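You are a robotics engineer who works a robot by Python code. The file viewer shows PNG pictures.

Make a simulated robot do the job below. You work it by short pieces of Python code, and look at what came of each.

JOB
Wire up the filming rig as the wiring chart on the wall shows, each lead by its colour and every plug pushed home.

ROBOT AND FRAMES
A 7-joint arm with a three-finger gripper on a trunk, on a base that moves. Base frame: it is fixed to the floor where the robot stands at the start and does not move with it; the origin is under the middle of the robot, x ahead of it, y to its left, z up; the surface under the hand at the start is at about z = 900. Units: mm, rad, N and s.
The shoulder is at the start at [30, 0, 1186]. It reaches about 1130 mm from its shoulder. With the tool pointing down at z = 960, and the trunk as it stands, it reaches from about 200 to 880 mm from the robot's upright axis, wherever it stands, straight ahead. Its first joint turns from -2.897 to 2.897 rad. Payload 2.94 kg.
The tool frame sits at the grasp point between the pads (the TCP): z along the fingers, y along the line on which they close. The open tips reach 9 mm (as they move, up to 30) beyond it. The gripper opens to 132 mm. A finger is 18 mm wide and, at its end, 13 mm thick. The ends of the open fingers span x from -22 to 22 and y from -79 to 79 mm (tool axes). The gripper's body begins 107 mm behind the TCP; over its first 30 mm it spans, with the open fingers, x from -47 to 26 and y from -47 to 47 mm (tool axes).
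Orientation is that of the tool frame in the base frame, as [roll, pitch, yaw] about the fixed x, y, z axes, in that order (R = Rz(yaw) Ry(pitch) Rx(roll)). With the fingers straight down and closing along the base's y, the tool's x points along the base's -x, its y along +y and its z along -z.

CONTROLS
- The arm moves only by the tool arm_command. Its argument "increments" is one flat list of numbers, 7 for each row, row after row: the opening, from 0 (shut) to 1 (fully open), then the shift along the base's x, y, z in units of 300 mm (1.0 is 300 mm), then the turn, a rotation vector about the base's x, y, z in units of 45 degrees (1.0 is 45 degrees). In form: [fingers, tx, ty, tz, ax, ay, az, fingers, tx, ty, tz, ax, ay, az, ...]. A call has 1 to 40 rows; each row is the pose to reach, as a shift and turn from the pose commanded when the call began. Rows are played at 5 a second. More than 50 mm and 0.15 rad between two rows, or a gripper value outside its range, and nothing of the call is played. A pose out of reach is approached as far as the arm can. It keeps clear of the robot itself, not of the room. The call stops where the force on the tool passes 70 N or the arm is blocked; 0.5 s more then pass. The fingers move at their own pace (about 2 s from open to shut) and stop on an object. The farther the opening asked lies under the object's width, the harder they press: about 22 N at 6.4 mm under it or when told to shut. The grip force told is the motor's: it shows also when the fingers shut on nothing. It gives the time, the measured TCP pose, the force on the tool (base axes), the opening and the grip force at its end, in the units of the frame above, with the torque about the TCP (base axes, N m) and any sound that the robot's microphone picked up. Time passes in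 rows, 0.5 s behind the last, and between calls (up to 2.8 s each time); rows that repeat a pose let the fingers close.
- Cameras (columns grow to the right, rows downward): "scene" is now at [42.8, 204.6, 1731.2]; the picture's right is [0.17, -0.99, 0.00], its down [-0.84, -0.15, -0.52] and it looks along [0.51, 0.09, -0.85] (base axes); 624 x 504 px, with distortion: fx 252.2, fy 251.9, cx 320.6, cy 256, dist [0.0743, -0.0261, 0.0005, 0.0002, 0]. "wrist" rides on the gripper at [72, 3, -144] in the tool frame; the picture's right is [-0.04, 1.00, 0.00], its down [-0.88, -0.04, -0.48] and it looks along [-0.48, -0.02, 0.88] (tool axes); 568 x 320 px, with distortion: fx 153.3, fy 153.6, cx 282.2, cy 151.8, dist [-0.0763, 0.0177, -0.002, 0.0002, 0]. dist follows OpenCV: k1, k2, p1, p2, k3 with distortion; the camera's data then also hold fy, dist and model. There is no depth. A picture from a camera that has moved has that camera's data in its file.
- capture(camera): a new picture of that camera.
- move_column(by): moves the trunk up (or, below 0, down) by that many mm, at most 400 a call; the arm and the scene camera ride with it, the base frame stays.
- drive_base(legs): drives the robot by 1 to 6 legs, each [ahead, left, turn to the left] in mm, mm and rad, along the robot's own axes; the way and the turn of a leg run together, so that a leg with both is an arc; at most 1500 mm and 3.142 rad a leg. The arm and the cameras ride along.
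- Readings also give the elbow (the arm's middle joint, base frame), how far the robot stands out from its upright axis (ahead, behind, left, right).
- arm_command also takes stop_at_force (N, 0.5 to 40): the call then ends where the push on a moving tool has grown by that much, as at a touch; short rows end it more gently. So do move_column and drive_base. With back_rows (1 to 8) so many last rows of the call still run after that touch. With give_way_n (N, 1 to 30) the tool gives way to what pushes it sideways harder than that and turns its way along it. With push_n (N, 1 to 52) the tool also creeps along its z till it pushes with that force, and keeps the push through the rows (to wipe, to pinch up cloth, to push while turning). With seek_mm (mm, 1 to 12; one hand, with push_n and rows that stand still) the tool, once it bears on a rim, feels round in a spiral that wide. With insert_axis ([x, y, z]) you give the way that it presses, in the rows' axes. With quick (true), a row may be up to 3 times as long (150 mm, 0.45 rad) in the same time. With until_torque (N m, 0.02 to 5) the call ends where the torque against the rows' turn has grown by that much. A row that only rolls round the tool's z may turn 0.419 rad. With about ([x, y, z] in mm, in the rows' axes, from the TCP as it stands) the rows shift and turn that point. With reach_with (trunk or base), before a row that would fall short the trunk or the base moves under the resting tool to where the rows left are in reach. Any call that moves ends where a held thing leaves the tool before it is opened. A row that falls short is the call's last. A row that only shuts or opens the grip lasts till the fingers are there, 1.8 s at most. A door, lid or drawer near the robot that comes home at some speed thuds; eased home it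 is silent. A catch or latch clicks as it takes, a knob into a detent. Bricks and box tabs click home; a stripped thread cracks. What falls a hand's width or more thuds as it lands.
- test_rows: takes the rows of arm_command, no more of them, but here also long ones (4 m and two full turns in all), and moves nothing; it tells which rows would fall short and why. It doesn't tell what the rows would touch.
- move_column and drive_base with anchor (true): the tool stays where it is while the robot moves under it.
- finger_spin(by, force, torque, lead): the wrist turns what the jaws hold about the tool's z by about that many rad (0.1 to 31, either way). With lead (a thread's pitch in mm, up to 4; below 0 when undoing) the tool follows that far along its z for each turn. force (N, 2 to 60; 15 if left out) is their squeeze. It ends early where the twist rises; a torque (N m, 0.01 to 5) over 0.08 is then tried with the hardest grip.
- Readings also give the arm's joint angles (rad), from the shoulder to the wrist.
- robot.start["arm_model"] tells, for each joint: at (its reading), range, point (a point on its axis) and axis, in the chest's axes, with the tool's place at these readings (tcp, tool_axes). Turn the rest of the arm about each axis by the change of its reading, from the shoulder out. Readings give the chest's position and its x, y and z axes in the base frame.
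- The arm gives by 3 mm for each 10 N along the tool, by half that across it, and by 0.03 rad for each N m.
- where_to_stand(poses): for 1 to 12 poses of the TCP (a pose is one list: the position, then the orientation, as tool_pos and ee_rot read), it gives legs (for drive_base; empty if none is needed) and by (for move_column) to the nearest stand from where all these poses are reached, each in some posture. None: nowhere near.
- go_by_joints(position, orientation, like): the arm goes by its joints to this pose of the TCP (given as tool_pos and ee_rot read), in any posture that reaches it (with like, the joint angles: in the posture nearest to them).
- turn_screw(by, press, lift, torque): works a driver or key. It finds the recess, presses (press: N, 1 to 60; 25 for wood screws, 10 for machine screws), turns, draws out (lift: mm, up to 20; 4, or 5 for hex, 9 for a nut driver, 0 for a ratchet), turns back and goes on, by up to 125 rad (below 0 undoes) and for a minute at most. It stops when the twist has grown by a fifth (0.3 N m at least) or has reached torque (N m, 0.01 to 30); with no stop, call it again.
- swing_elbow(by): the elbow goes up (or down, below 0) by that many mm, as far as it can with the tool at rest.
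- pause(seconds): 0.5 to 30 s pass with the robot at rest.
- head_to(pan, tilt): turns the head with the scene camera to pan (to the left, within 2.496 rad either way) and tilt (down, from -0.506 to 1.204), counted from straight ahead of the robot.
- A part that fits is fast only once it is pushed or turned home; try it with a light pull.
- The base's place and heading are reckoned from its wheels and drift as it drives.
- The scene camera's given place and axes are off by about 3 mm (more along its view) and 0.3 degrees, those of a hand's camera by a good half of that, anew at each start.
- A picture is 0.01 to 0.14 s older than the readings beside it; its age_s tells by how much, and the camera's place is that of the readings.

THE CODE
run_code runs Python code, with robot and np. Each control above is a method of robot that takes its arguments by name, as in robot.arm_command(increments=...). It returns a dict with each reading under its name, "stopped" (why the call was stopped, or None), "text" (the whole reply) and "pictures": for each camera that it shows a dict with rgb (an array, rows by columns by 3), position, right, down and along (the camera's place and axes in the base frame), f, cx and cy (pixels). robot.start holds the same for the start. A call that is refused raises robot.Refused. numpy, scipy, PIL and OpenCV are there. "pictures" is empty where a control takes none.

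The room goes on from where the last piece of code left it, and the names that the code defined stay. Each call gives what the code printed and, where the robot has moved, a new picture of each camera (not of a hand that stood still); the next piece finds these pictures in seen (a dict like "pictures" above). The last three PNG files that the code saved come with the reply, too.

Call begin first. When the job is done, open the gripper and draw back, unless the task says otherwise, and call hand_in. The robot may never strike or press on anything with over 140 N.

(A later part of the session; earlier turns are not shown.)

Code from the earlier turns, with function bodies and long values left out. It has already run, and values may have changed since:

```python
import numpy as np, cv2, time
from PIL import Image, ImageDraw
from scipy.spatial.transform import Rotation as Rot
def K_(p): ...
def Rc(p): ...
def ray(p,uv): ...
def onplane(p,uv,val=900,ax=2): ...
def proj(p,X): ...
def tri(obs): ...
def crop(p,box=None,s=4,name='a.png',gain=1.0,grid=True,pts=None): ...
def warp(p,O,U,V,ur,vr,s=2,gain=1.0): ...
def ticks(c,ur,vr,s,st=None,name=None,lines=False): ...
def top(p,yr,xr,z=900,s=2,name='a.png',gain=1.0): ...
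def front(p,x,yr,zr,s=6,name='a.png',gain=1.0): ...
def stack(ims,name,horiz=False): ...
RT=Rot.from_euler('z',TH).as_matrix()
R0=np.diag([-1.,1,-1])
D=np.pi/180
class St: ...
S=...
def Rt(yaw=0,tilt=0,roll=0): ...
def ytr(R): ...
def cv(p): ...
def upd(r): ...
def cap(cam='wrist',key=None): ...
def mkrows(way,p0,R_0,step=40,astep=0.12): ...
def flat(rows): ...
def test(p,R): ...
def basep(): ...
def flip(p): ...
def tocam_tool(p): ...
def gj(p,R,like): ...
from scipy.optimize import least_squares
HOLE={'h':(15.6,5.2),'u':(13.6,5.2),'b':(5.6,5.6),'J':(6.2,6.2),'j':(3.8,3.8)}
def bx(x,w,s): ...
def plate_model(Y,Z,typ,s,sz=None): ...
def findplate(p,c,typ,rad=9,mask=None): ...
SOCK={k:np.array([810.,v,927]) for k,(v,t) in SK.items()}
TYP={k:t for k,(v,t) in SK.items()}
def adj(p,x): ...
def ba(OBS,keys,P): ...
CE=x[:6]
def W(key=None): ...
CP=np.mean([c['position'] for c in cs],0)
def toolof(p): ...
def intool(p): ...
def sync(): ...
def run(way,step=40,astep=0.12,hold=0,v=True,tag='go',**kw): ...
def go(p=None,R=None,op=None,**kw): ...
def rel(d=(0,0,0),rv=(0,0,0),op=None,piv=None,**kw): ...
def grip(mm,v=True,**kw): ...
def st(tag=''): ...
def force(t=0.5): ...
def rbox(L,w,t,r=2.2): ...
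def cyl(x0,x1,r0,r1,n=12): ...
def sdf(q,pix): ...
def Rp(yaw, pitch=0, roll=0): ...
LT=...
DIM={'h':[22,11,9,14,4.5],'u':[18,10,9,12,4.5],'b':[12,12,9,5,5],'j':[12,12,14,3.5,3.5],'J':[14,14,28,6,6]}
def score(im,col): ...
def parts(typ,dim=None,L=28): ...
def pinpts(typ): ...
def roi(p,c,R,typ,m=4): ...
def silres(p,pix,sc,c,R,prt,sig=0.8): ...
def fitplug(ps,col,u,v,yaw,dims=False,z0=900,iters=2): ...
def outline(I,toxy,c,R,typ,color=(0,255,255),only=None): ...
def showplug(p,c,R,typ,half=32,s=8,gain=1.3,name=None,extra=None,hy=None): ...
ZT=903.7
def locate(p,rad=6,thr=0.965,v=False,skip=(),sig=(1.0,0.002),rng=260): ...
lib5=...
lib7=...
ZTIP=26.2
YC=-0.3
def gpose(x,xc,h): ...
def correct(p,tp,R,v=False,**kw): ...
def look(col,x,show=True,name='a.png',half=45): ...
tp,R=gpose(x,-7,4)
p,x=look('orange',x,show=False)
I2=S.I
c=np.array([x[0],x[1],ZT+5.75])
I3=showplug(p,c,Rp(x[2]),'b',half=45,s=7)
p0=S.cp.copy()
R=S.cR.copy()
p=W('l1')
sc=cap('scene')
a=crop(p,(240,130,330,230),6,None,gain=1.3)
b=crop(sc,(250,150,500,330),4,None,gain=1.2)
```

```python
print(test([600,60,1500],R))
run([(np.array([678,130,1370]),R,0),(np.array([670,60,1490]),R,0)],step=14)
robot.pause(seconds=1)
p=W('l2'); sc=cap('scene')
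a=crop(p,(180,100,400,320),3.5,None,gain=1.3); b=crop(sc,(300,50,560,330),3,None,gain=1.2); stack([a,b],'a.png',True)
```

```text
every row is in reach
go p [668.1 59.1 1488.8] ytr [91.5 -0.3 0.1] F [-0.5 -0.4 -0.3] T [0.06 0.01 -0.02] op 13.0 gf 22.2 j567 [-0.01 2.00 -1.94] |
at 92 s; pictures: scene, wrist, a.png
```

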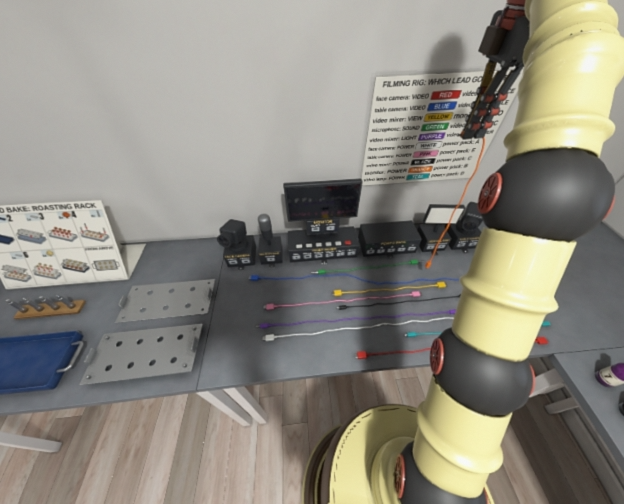

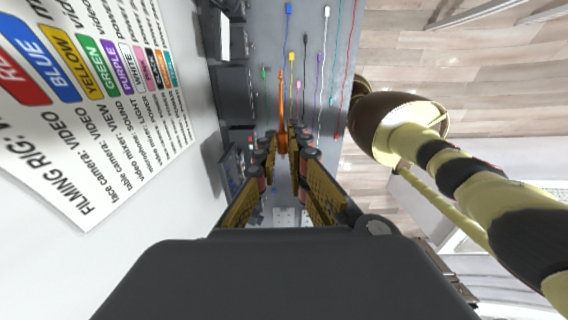

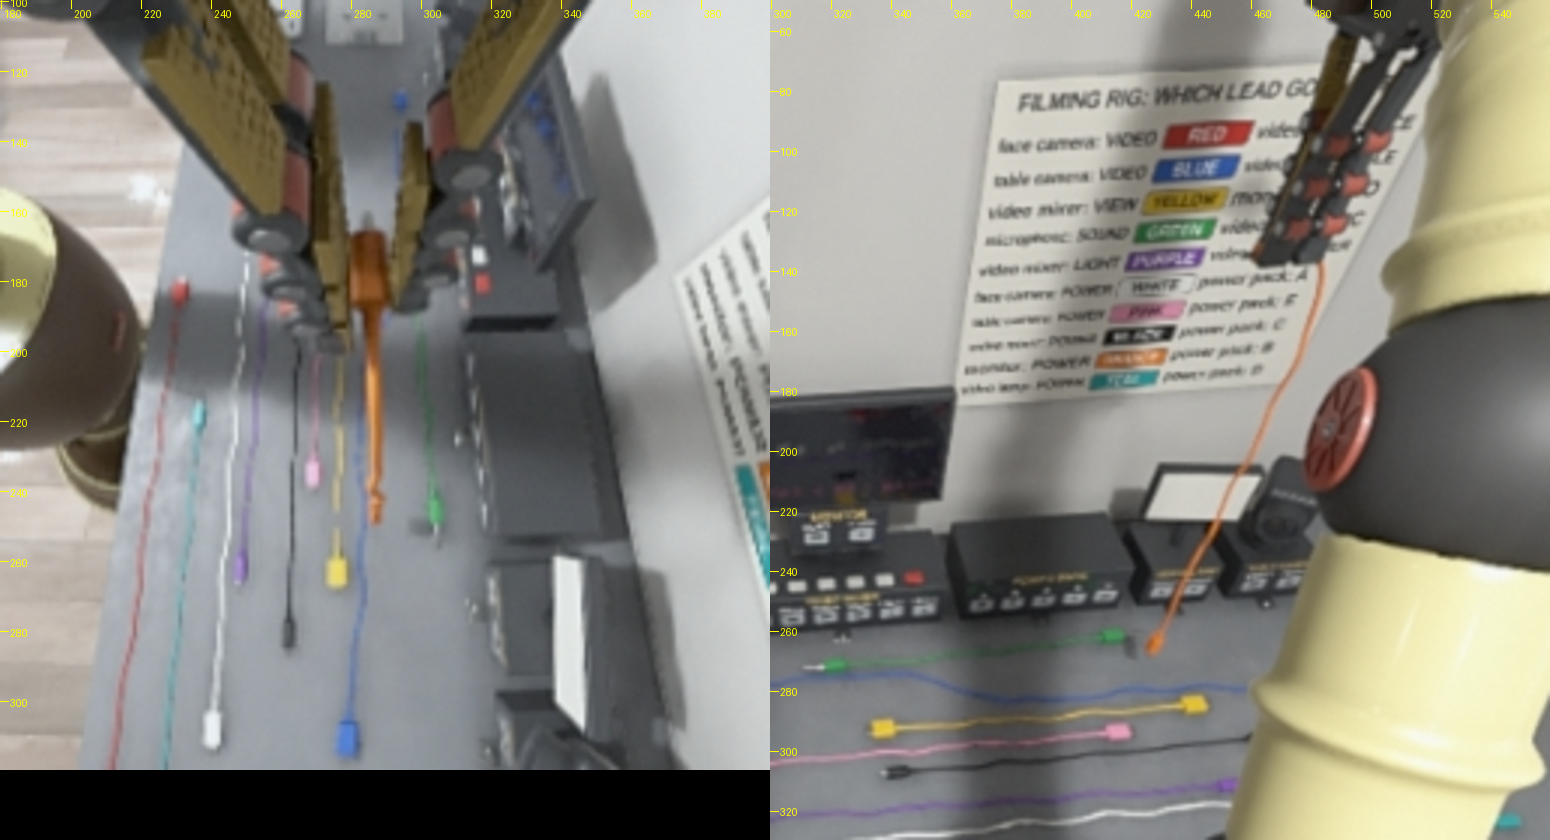

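```python
upd(robot.move_column(by=200,anchor=True)); st(); print(S.r['trunk travel left (down, up)']); sync()
print(test([440,275,1480],R))
go([440,275,1480],R,step=12)
robot.pause(seconds=1.5)
p=W('l3'); sc=cap('scene')
a=crop(p,(180,100,400,320),3.5,None,gain=1.3); b=crop(sc,(250,150,510,430),3,None,gain=1.2); stack([a,b],'a.png',True)
```

```text
p [668.5 59.1 1488.4] ytr [91.5 -0.3 0.1] F [-0.8 0.4 -0.5] T [0.00 0.01 -0.01] op 13.0 gf 21.7 j567 [-0.01 2.00 -1.94] | out of reach, approached as far as the arm can: row 1
[-238.0, 302.0]
every row is in reach
go p [439.5 277.2 1479.1] ytr [91.7 -0.3 -0.3] F [-0.4 0.5 0.0] T [0.04 0.04 0.02] op 13.0 gf 21.9 j567 [-0.01 1.78 -1.57] |
at 102 s; pictures: scene, wrist, a.png
```

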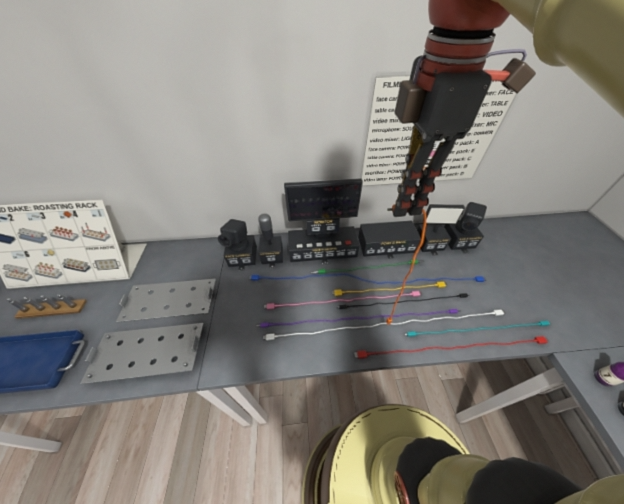

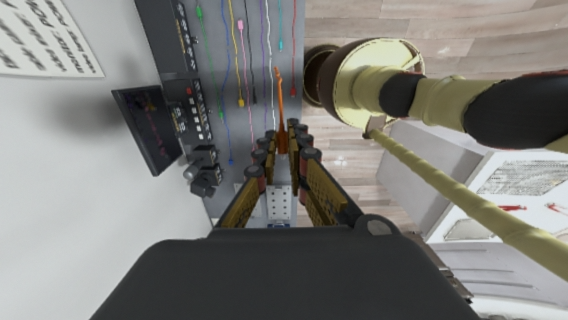

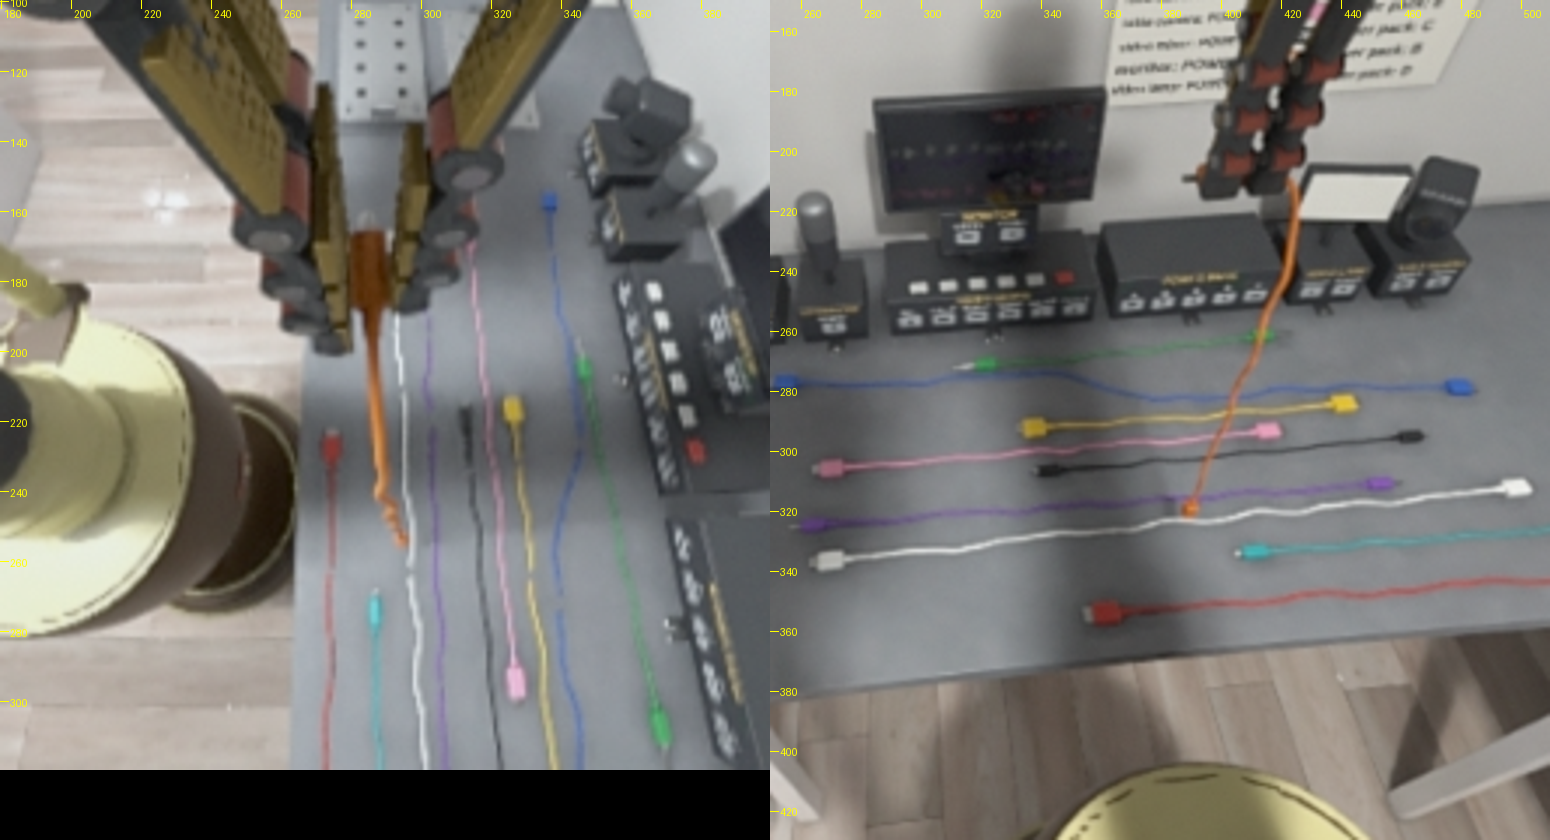

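```python
print(tri([(p,(294,254)),(sc,(389.5,319.5))]))
robot.pause(seconds=3)
run([(np.array([430,290,1445]),R,0),(np.array([428,340,1410]),R,0),(np.array([430,470,1270]),R,0)],step=9)
p=W('l3'); sc=cap('scene')
top(sc,(800,-50),(620,330),ZT,1.8,'a.png')
```

```text
(array([474.65, 186.14, 969.08]), [array([ 0.2, -0.3]), array([0.3, 0.2])])
go p [428.3 471.6 1270.4] ytr [91.6 -0.3 -0.1] F [0.1 -0.6 -0.2] T [-0.01 -0.01 -0.01] op 13.0 gf 21.8 j567 [-0.01 1.28 -1.05] |
at 116 s; pictures: scene, wrist, a.png
```

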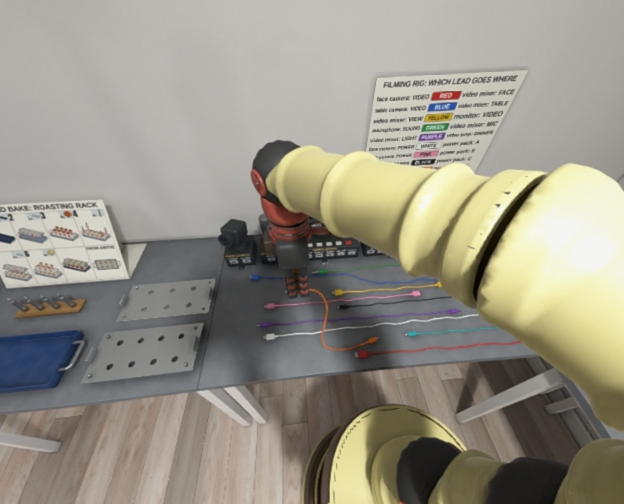

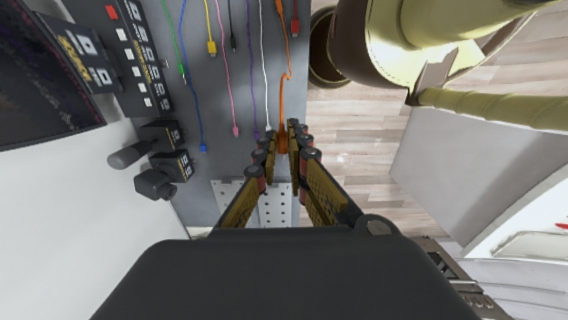

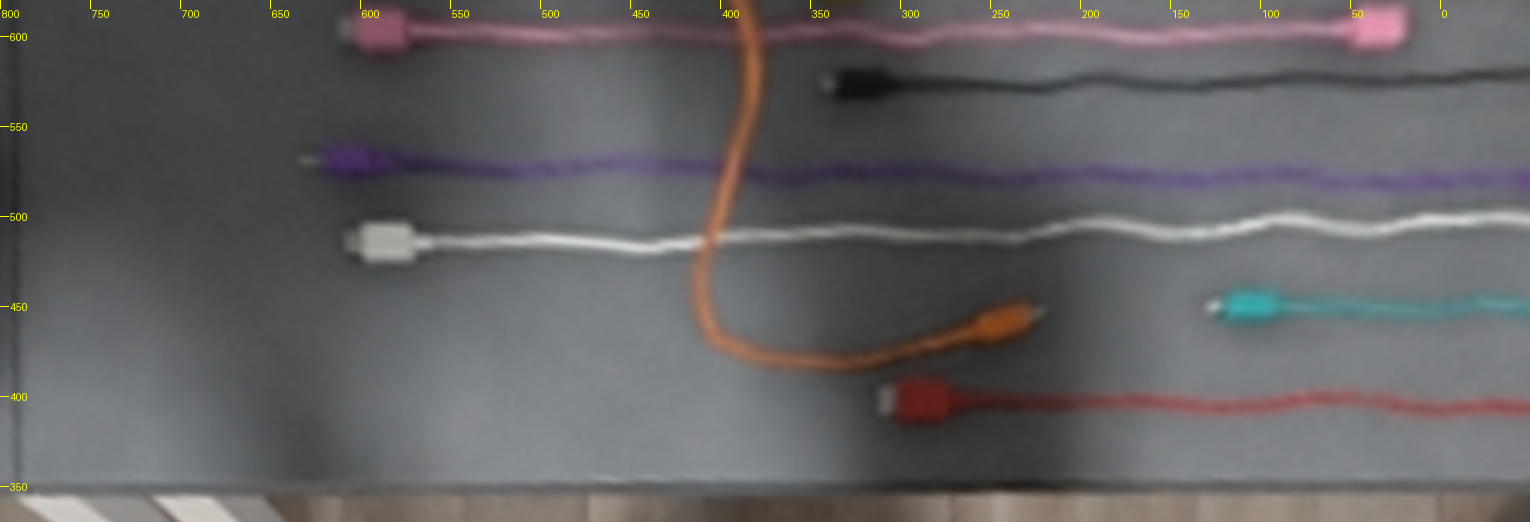

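```python
run([(np.array([432,650,1080]),R,0),(np.array([432,755,965]),R,0),(np.array([430,762,940]),R,0)],step=14)
rel([0,0,-12],step=1,stop_at_force=2.0)
grip(32); rel([0,0,120],step=30)
sc=cap('scene'); top(sc,(850,-50),(620,330),ZT,1.7,'a.png')
```

```text
go p [427.5 764.1 938.9] ytr [91.5 -0.4 -0.1] F [0.4 -0.0 0.2] T [-0.01 -0.05 -0.03] op 13.0 gf 21.7 j567 [-0.01 0.70 -0.62] | 
rel p [429.1 764.2 931.0] ytr [91.6 -0.4 -0.2] F [0.1 0.6 0.8] T [-0.02 -0.04 0.03] op 13.0 gf 21.9 j567 [-0.01 0.69 -0.62] | stopped in row 10: the force on the tool changed by as much as was asked; the commanded pose now lies on the row's line, as far along as the tool got
grip p [429.0 764.4 931.0] ytr [91.6 -0.5 -0.1] F [-0.1 0.4 -0.7] T [0.00 -0.03 0.00] op 32.6 gf 0.1 j567 [-0.01 0.69 -0.62] | mean force: [-0.06, -0.07, 0.26]
rel p [430.0 764.8 1053.5] ytr [91.1 -0.5 -0.3] F [-0.2 -0.6 0.9] T [0.01 -0.00 -0.03] op 32.6 gf 0.2 j567 [-0.01 0.90 -0.61] |
at 128 s; pictures: scene, wrist, a.png
```

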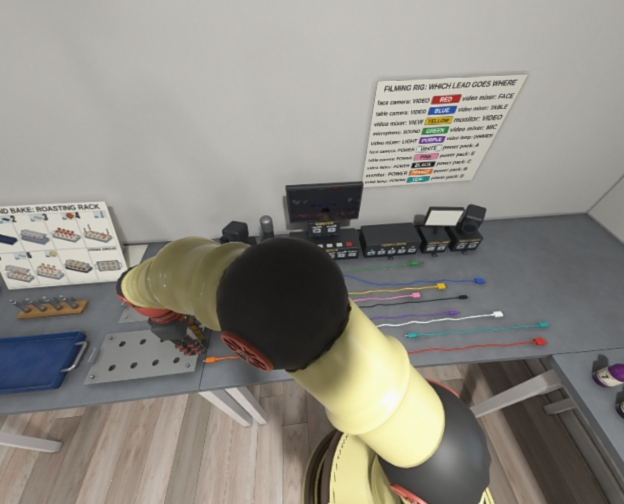

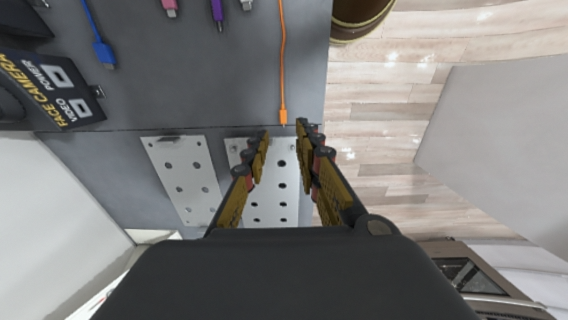

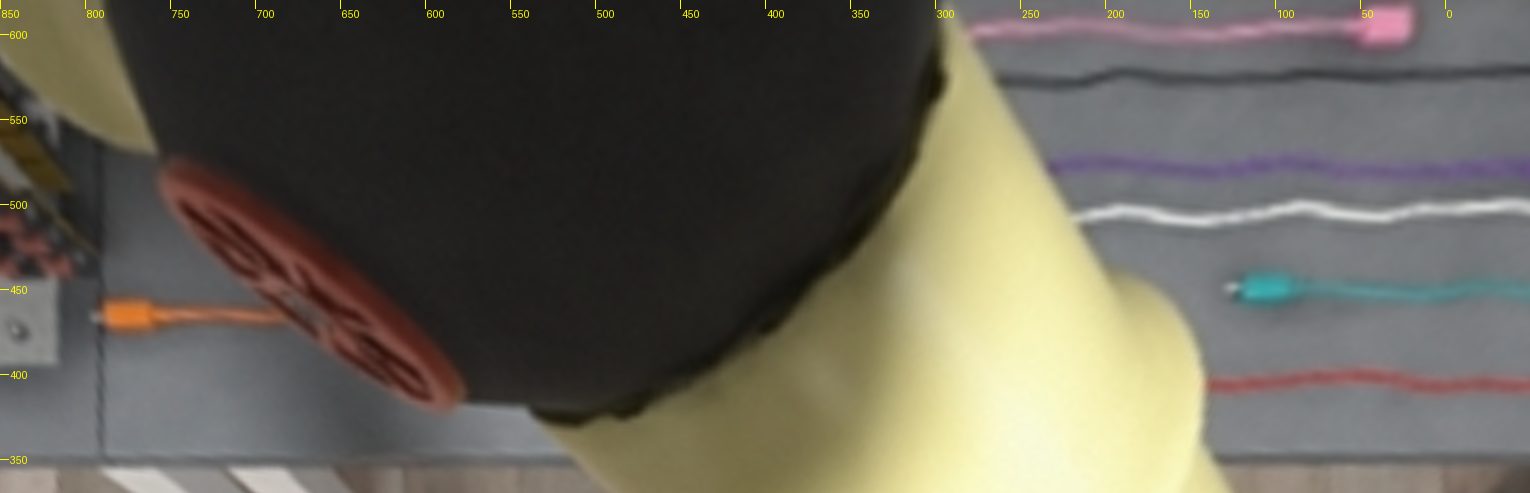

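```python
lib5=lib5.replace("pix=np.c_[xs.ravel(),ys.ravel()]; return pix[sdf(q,pix)<m]","""pix=np.c_[xs.ravel(),ys.ravel()]; pix=pix[sdf(q,pix)<m]
    if p.get('op') is not None and len(pix):
        X=onplane(intool(p),pix,26.2,2); y=X[:,1]+0.3
        pix=pix[~(((y>p['op']/2-1.0)&(X[:,0]<22.5))|((y<-p['op']/2+1.0)&(X[:,0]<9.5)))]
    return pix""")
open('lib5.py','w').write(lib5); exec(lib5)
lib8=r'''
def W(key=None):
    p=adj(flip(cap('wrist')),CE); p['op']=S.r['opening']
    if key: S.pics[key]=p
    return p
def travel(p,R,op=None,zs=1000,step=35,astep=0.14):
    """up, across at height zs, and down to p"""
    p=np.asarray(p,float); o=S.op if op is None else min(1,op/132.); way=[]
    z=max(zs,p[2])
    if S.cp[2]<zs-1: way.append((np.r_[S.cp[:2],zs],S.cR,S.op))
    y0=ytr(S.cR); y1=ytr(R)
    a=np.r_[S.cp[:2],max(zs,S.cp[2])]; b=np.r_[p[:2],z]
    if abs(y1[0]-y0[0])>100: way.append(((a+b)/2,Rt(*((y0+y1)/2)),o))
    way.append((b,R,o))
    if z>p[2]: way.append((p,R,o))
    for i in range(6):
        if len(mkrows(way,S.cp,S.cR,step,astep))<=40: return run(way,step=step,astep=astep,v=False)
        r=run(way[:1],step=step,astep=astep,v=False); way=way[1:]
        if r['odd']: return r
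def hover(col,x,xc=-7,h=30,op=None,zs=1010):
    op=op or DIM[LT[col]][0]+26
    tp,R=gpose(x,xc,h); r=travel(tp,R,op,zs)
    p,x=look(col,x); return p,x
def pick(col,p,x,xc=-7,gap=14,hmin=None,lift=0.6):
    typ=LT[col]; w,t=DIM[typ][:2]
    tp,R=gpose(x,xc,13); r=correct(p,tp,R,op=w+gap,step=10,hold=1)
    if r['odd']: return
    p,x=look(col,x,show=False)
    tp,R=gpose(x,xc,4.5); r=correct(p,tp,R,step=1.5,stop_at_force=3)
    if not r['stopped']: r=rel([0,0,-8],step=0.8,stop_at_force=2.0,v=False)
    p=W(); h=toolof(p)[0][2]-ZT-ZTIP; print('touch at h %.1f'%h)
    rel([0,0,lift],v=False)
    p,x=look(col,x,show=False); I2=S.I
    t0,R_=toolof(p); c=R_.T@(np.array([x[0],x[1],ZT+t/2])-t0)
    zt=ZTIP+lift-t/2+(h if h>2 else 0); c=CP+(c-CP)*(zt-CP[2])/(c[2]-CP[2])
    r=grip(0,hold=2)
    S.h=dict(col=col,typ=typ,c=np.array([c[0],YC,zt]),R=R0.T.copy())
    print('in hand',S.h['c'])
    I3=showhand(); stack([I2,I3],'a.png',True)
def showhand(p=None,half=45,s=7,name=None,extra=None,hy=None):
    p=p or W(); return showplug(intool(p),S.h['c'],S.h['R'],S.h['typ'],half=half,s=s,name=name,extra=extra,hy=hy)
'''
open('lib8.py','w').write(lib8); exec(lib8)
p,x=hover('blue',np.array([733.5,652,82.7]),zs=1010)
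st()
```

```text
plug [733.55 652.81  83.37] e 0.18 in tool [-7.52  1.22 51.57] dyaw 0.8
 p [732.6 645.5 959.1] ytr [82.5 -0.1 -0.1] F [0.5 -0.2 -0.6] T [0.01 0.01 0.01] op 46.3 gf 0.0 j567 [0.00 0.99 -0.91] |
at 131 s; pictures: scene, wrist, a.png
```

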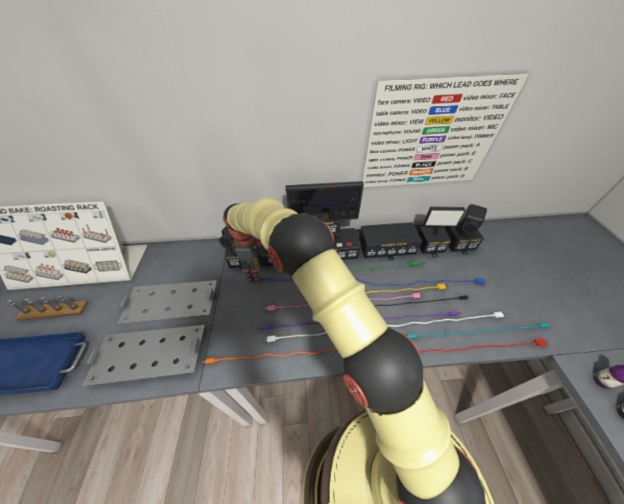

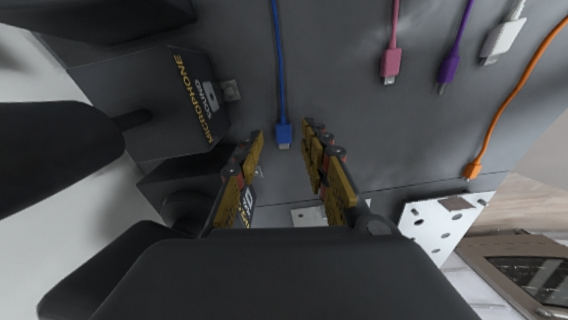

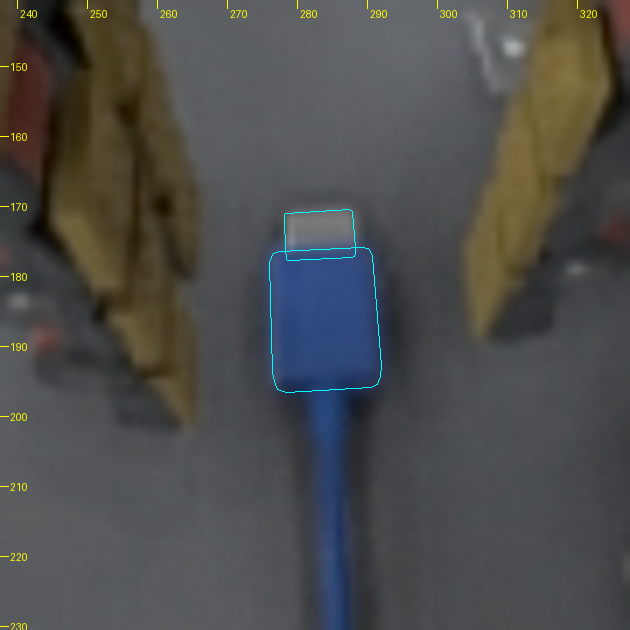

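```python
pick('blue',p,x,xc=-8.5)
```

```text
plug [734.04 653.46  83.16] e 0.19 in tool [-9.69 -0.28 34.76] dyaw 0.1
rel p [731.9 645.6 930.7] ytr [83.1 -0.1 0.0] F [0.2 0.0 0.3] T [0.01 -0.00 0.02] op 34.2 gf 0.1 j567 [0.00 0.95 -0.92] | stopped in row 8: the force on the tool changed by as much as was asked; the commanded pose now lies on the row's line, as far along as the tool got
touch at h 0.3
plug [732.89 652.83  83.42] e 0.20 in tool [-7.9  -0.41 21.32] dyaw 0.4
grip p [731.5 645.1 930.0] ytr [83.1 -0.1 0.0] F [-0.8 0.1 0.2] T [0.01 -0.00 -0.02] op 21.0 gf 22.0 j567 [-0.00 0.95 -0.92] | mean force: [-0.01, -0.08, -0.05]
in hand [-8.12 -0.3  21.8 ]
at 138 s; pictures: scene, wrist, a.png
```

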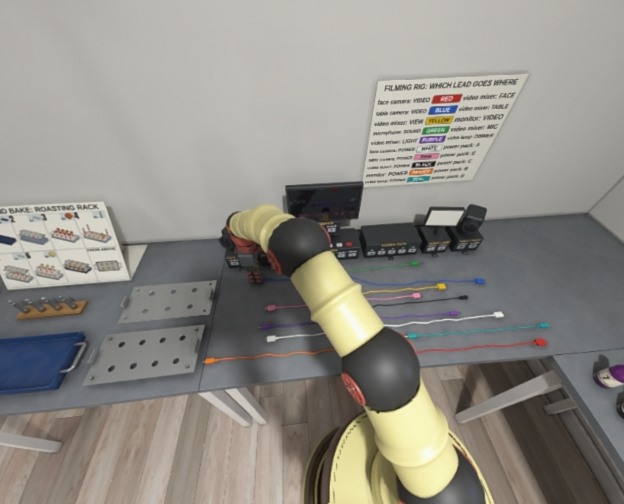

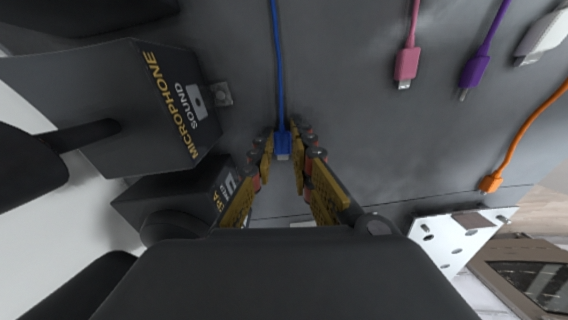

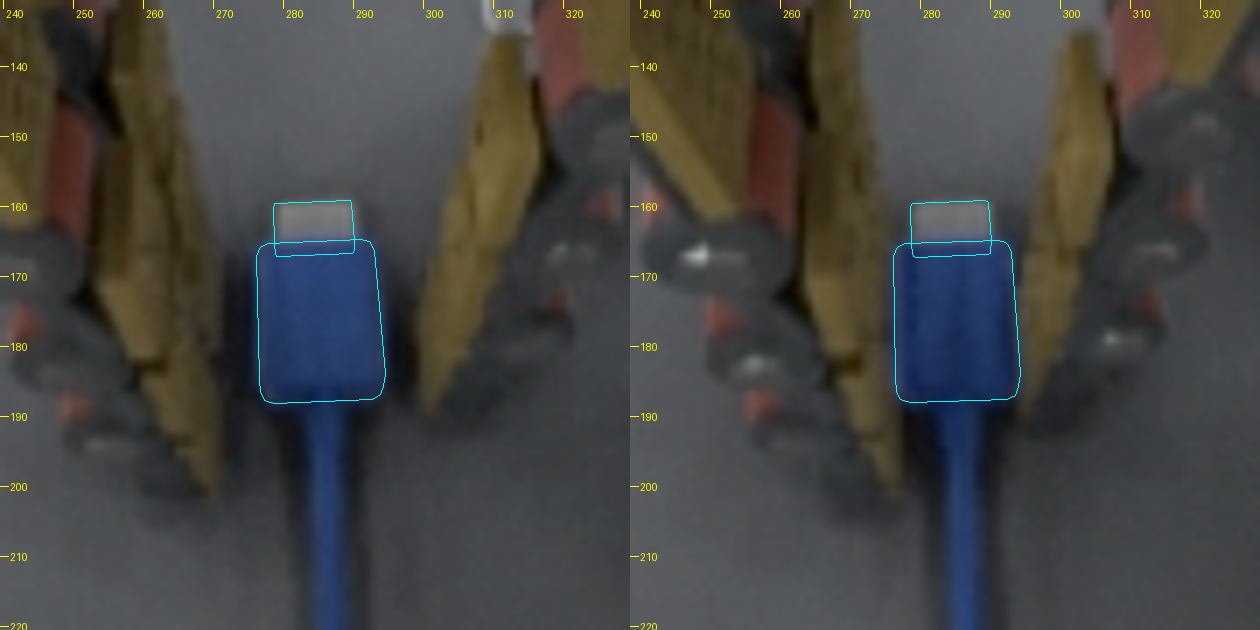

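```python
lib9=r'''
def tipt():
    return S.h['c']+S.h['R']@np.array([13.5+DIM[S.h['typ']][2],0,0])
def spose(sock,gap,dv=0,dz=0):
    R=Rp(0.06)@S.h['R'].T
    return SOCK[sock]+[-gap,dv,dz]-R@tipt(),R
def state(sock,show=True,name='a.png',v=True,skip=()):
    p=locate(W(),v=v,skip=skip); t0,R_=toolof(p); tip=t0+R_@tipt()-SOCK[sock]
    e=Rot.from_matrix(R_@S.h['R']).as_euler('ZYX')/D*[1,-1,1]
    print('tip-socket',tip,'yaw/pitch/roll',e); S.tip=tip; S.e=e
    if show:
        c=SOCK[sock]; hw,hh=HOLE[TYP[sock]]
        S.I=showhand(p,half=36,s=10,name=name,extra=proj(p,[c+[0,a*hw/2,b*hh/2] for a in(-1,1) for b in(-1,1)]))
    return p
'''
open('lib9.py','w').write(lib9); exec(lib9)
tp,R=spose('TABLE',10)
run([(S.cp+[-5,-8,50],S.cR,0),(np.array([700,540,1050]),Rt(45),0),(np.array([720,410,1010]),Rt(0),0),(tp+[-15,0,12],R,0),(tp,R,0)],step=18,astep=0.1)
p=state('TABLE')
```

```text
go p [760.5 390.8 956.3] ytr [0.3 -0.1 -0.1] F [-1.1 1.0 -0.2] T [-0.03 -0.03 -0.01] op 20.5 gf 22.0 j567 [-0.00 0.86 0.18] | 
loc ['mic', 'MIC', 'LIGHT', 'POWER', 'A'] shift [-0.2 -0.5  0.4] [ 0.    0.06 -0.06] rms 0.02
tip-socket [-10.71   1.04  -0.27] yaw/pitch/roll [ 0.28 -0.07 -0.21]
at 144 s; pictures: scene, wrist, a.png
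```

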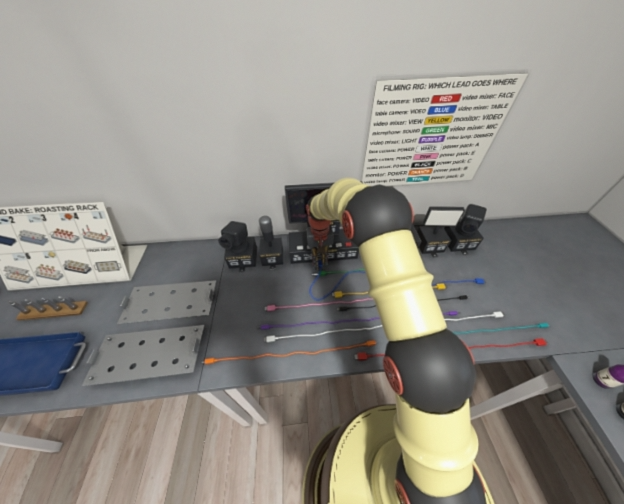

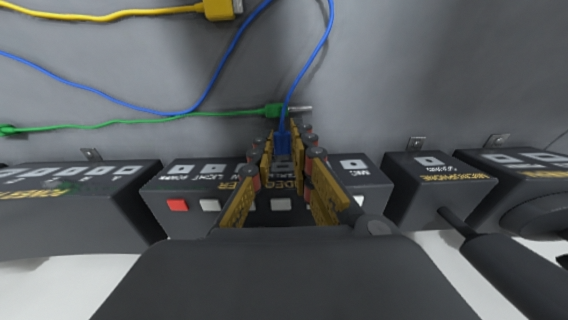

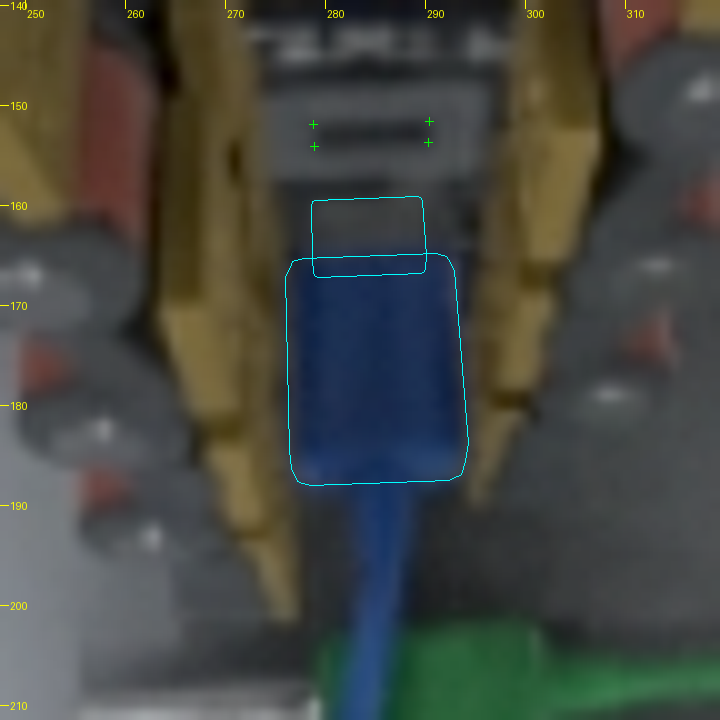

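```python
def fithand(p,free=('x','y','yaw'),v=True,h=None):
    h=h or S.h; q=intool(p); typ=h['typ']
    q['op']=None
    pix=roi(q,h['c'],h['R'],typ,3.5)
    X=onplane(q,pix,h['c'][2]-2,2); pix=pix[np.abs(X[:,1]-YC)<DIM[typ][0]/2+(2.0 if h['col'] not in('yellow','orange','red') else -0.5)]
    sc=score(p['rgb'][pix[:,1],pix[:,0]],h['col']); prt=parts(typ)[:2]
    def un(x):
        d=dict(x=0,y=0,z=0,yaw=0,pitch=0,roll=0); d.update(zip(free,x))
        return h['c']+h['R']@np.array([d['x'],d['y'],d['z']]),h['R']@Rp(d['yaw'],d['pitch'],d['roll'])
    r=least_squares(lambda x:silres(q,pix,sc,*un(x),prt),np.zeros(len(free))+1e-3,max_nfev=30,diff_step=None)
    if v: print('hand fit',dict(zip(free,np.round(r.x,2))),'e %.2f'%np.std(r.fun))
    return r.x,un(r.x)
fithand(p); fithand(p,('pitch','y','yaw')); fithand(p,('x','z','y','yaw','pitch'))
p_prev=adj(flip(cv(robot.capture(camera='wrist')['pictures']['wrist'])),CE)
ims=[W()['rgb'].astype(float) for i in range(4)]; print(np.std(ims,0).mean())
m=np.mean(ims,0)[145:205,262:308]; m=np.clip((m-10)*2.6,0,255).astype(np.uint8)
Image.fromarray(m).resize((46*14,60*14),Image.BICUBIC).save('a.png')
```

```text
hand fit {'x': np.float64(0.01), 'y': np.float64(-0.29), 'yaw': np.float64(-0.56)} e 0.36
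hand fit {'pitch': np.float64(9.57), 'y': np.float64(-0.29), 'yaw': np.float64(-0.78)} e 0.35
hand fit {'x': np.float64(3.45), 'z': np.float64(-7.59), 'y': np.float64(-0.42), 'yaw': np.float64(-0.2), 'pitch': np.float64(9.35)} e 0.32
1.5929542315045537
at 144 s; pictures: a.png
```

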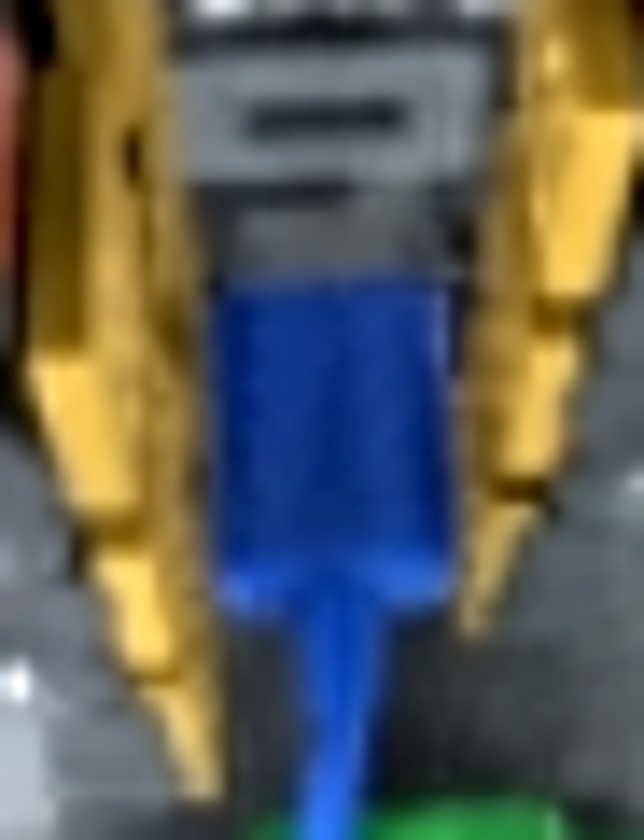

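```python
def Wavg(n=3):
    ps=[W() for i in range(n)]; p=ps[-1]; p['rgb']=np.clip(np.mean([q['rgb'] for q in ps],0)+.5,0,255).astype(np.uint8); return p
lib9=lib9.replace("locate(W(),","locate(Wavg(3),").replace("S.I=showhand(p,half=36,s=10,name=name,","S.I=showhand(bright(p),half=28,hy=30,s=11,name=name,")
lib9+=r'''
def Wavg(n=3):
    ps=[W() for i in range(n)]; p=ps[-1]; p['rgb']=np.clip(np.mean([q['rgb'] for q in ps],0)+.5,0,255).astype(np.uint8); return p
def bright(p,c=None):
    q=dict(p); c=proj(intool(p),S.h['c']) if c is None else c; x,y=int(c[0]),int(c[1]); sub=p['rgb'][max(y-28,0):y+12,max(x-9,0):x+9].max(-1)
    hi=np.percentile(sub,98); q['rgb']=(255*np.clip((p['rgb']-8.)/(hi*1.15-8),0,1)**1.25).astype(np.uint8); return q
'''
open('lib9.py','w').write(lib9); exec(lib9)
S.h['c'][1]+=-0.29
rel([6.7,-0.75,0.25],step=3,v=False)
p=state('TABLE',name=None); I1=S.I
rel([0,-S.tip[1],-S.tip[2]],v=False)
r=rel([12,0,0],step=0.6,stop_at_force=3)
print(force())
p=state('TABLE',name=None); stack([I1,S.I],'a.png',True)
```

```text
loc ['mic', 'MIC', 'LIGHT', 'POWER', 'A'] shift [-0.2 -0.2 -0.3] [-0.02 -0.08  0.03] rms 0.03
tip-socket [-3.98 -0.25  0.3 ] yaw/pitch/roll [ 0.3  -0.   -0.21]
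rel p [771.8 389.2 954.8] ytr [0.3 0.1 -0.2] F [-0.8 1.0 1.6] T [0.01 -0.04 0.00] op 21.0 gf 22.3 j567 [-0.00 0.88 0.17] | stopped in row 9: the force on the tool changed by as much as was asked; the commanded pose now lies on the row's line, as far along as the tool got
[-0.55  0.28  2.07]
loc ['mic', 'MIC', 'LIGHT', 'POWER', 'A'] shift [ 0.7 -1.4  1.1] [0.04 0.08 0.05] rms 0.05
tip-socket [-0.31 -0.67  0.76] yaw/pitch/roll [ 0.28  0.06 -0.22]
at 148 s; pictures: scene, wrist, a.png
```

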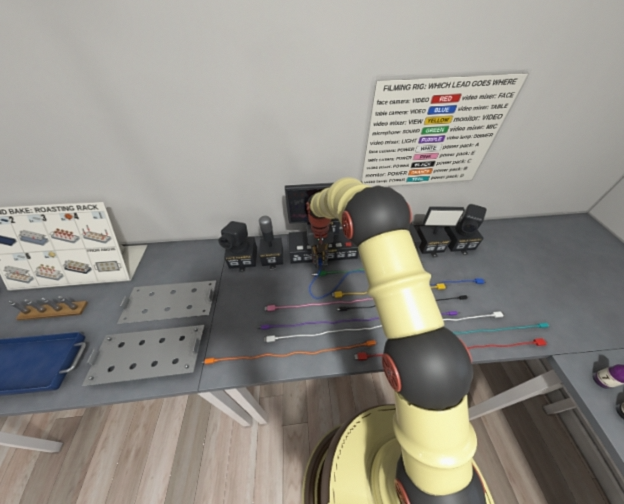

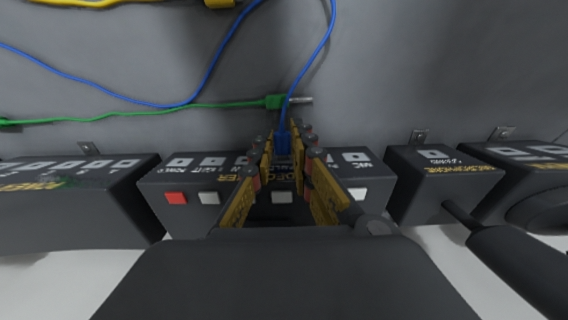

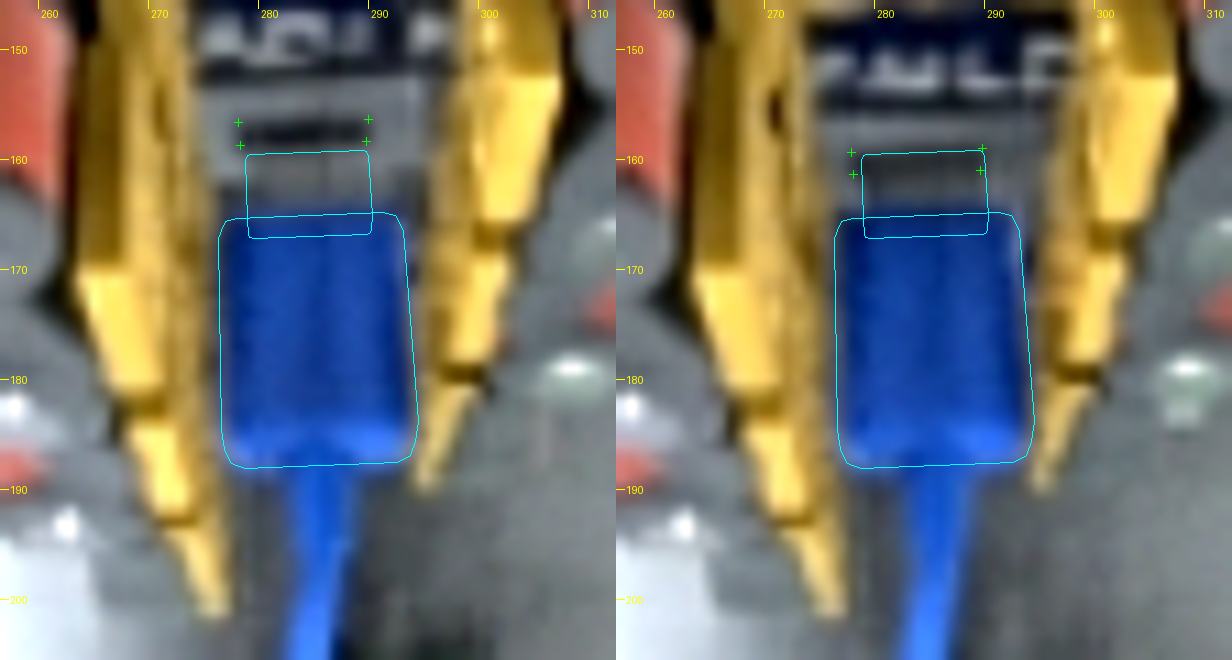

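```python
lib10=r'''
def mf():
    m=S.r.get('mean force'); return RT.T@np.array(m if m is not None else S.r['wrist_force'],float)
def snd():
    return [l for l in S.r['text'].split('\n') if not l.startswith(('clock','tool_pos','ee_rot','wrist_force','ft_torque','opening','finger_force','joint angles','elbow','trunk travel','robot x','stands out','chest','head pan','joints allow','mean force'))]
def nudge(d,hold=3):
    r=go(S.cp+np.asarray(d,float),v=False,hold=hold,step=5); return mf()
def feed(maxd,fmax=10,du=0.6,F0=np.zeros(3),gain=(0.13,0.22),v=True,n=30):
    u0=S.cp[0]; F=force()-F0; heard=[]
    for i in range(n):
        lat=np.clip([F[1]*gain[0],F[2]*gain[1]],-.6,.6)*(np.abs(F[1:])>0.5)
        d=du if S.cp[0]-u0<maxd else 0
        F=nudge([d,lat[0],lat[1]])-F0; s=snd(); heard+=s
        if v: print('%.1f'%(S.cp[0]-u0),np.round(F,1),s if s else '',end=' | ')
        if -F[0]>fmax or d==0 or S.r['stopped']: break
    if v: print()
    return F,heard
'''
open('lib10.py','w').write(lib10); exec(lib10)
feed(9,fmax=10)
p=state('TABLE')
```

```text
0.6 [-2.3 -0.   1.2]  | 1.2 [-2.4  0.5  0.9]  | 1.8 [-3.9  0.6  1. ]  | 2.4 [-4.5  0.8 -0.2]  | 3.0 [-4.8  0.9 -0.2]  | 3.6 [-6.4  0.9  0. ]  | 4.2 [-6.5  0.7  1.3]  | 4.8 [-7.3  0.9  0.5]  | 5.4 [-7.4  0.9  0.3]  | 6.0 [-7.8 -1.2  0.2]  | 6.6 [-9.4  0.5  2.1]  | 7.2 [-9.9  0.7  0.8]  | 7.8 [-10.3   0.9   0.8]  | 
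loc ['mic', 'MIC', 'LIGHT', 'POWER', 'A'] shift [-0.8  0.8  1. ] [-0.01  0.06  0.02] rms 0.04
tip-socket [ 3.26 -0.08  0.76] yaw/pitch/roll [ 0.32 -0.77 -0.19]
at 160 s; pictures: scene, wrist, a.png
```

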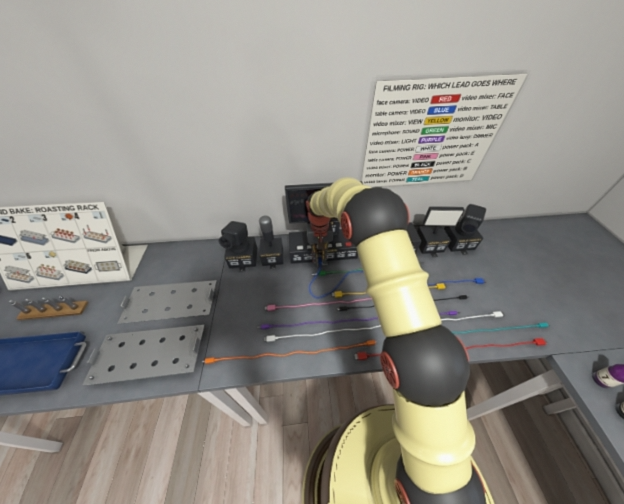

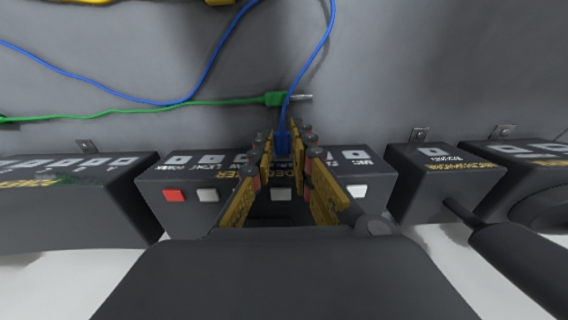

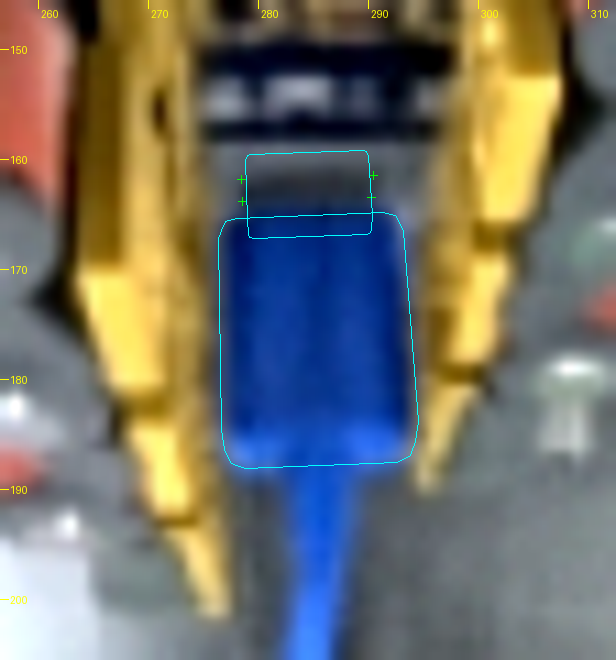

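```python
def depth(sock):
    p=locate(W()); t0,R_=toolof(p); tip=t0+R_@tipt()-SOCK[sock]
    e=Rot.from_matrix(R_@S.h['R']).as_euler('ZYX')/D*[1,-1,1]
    return tip,e,p
for i in range(4):
    F,h=feed(1.7,fmax=17,du=0.6,n=3)
    tip,e,p=depth('TABLE'); print('   tip',tip,e,'T',S.T,'slip',fithand(p,v=False)[0])
    if h or -F[0]>17: break
p=state('TABLE')
```

```text
0.6 [-12.    1.5   1.6]  | 1.2 [-8.1 -1.  -1.4]  | 1.8 [-6.8 -1.1 -2.3]  | 
   tip [5.89 0.06 0.93] [ 0.15 -0.52 -0.01] T [-0.02  0.25 -0.04] slip [-0.23 -0.04 -1.45]
go p [777.9 390.4 956.0] ytr [0.2 -0.7 0.1] F [-8.8 0.8 -1.8] T [-0.01 0.29 -0.01] op 21.0 gf 21.8 j567 [0.01 0.91 0.17] | mean force: [-8.52, -2.66, -1.4] ; heard: snap
0.6 [-8.9  0.1 -1.4] ['heard: snap'] | 1.2 [-9.5  1.   0.1]  | 1.8 [-10.7   0.2   0.8]  | 
   tip [ 6.66 -0.12  1.  ] [ 0.33 -0.43  0.09] T [0.01 0.17 0.06] slip [-0.09 -0.03 -1.53]
loc ['mic', 'MIC', 'LIGHT', 'POWER', 'A'] shift [-0.2 -0.4  0.2] [-0.    0.04 -0.05] rms 0.04
tip-socket [ 6.66 -0.12  1.01] yaw/pitch/roll [ 0.32 -0.43  0.08]
at 166 s; pictures: scene, wrist, a.png
```

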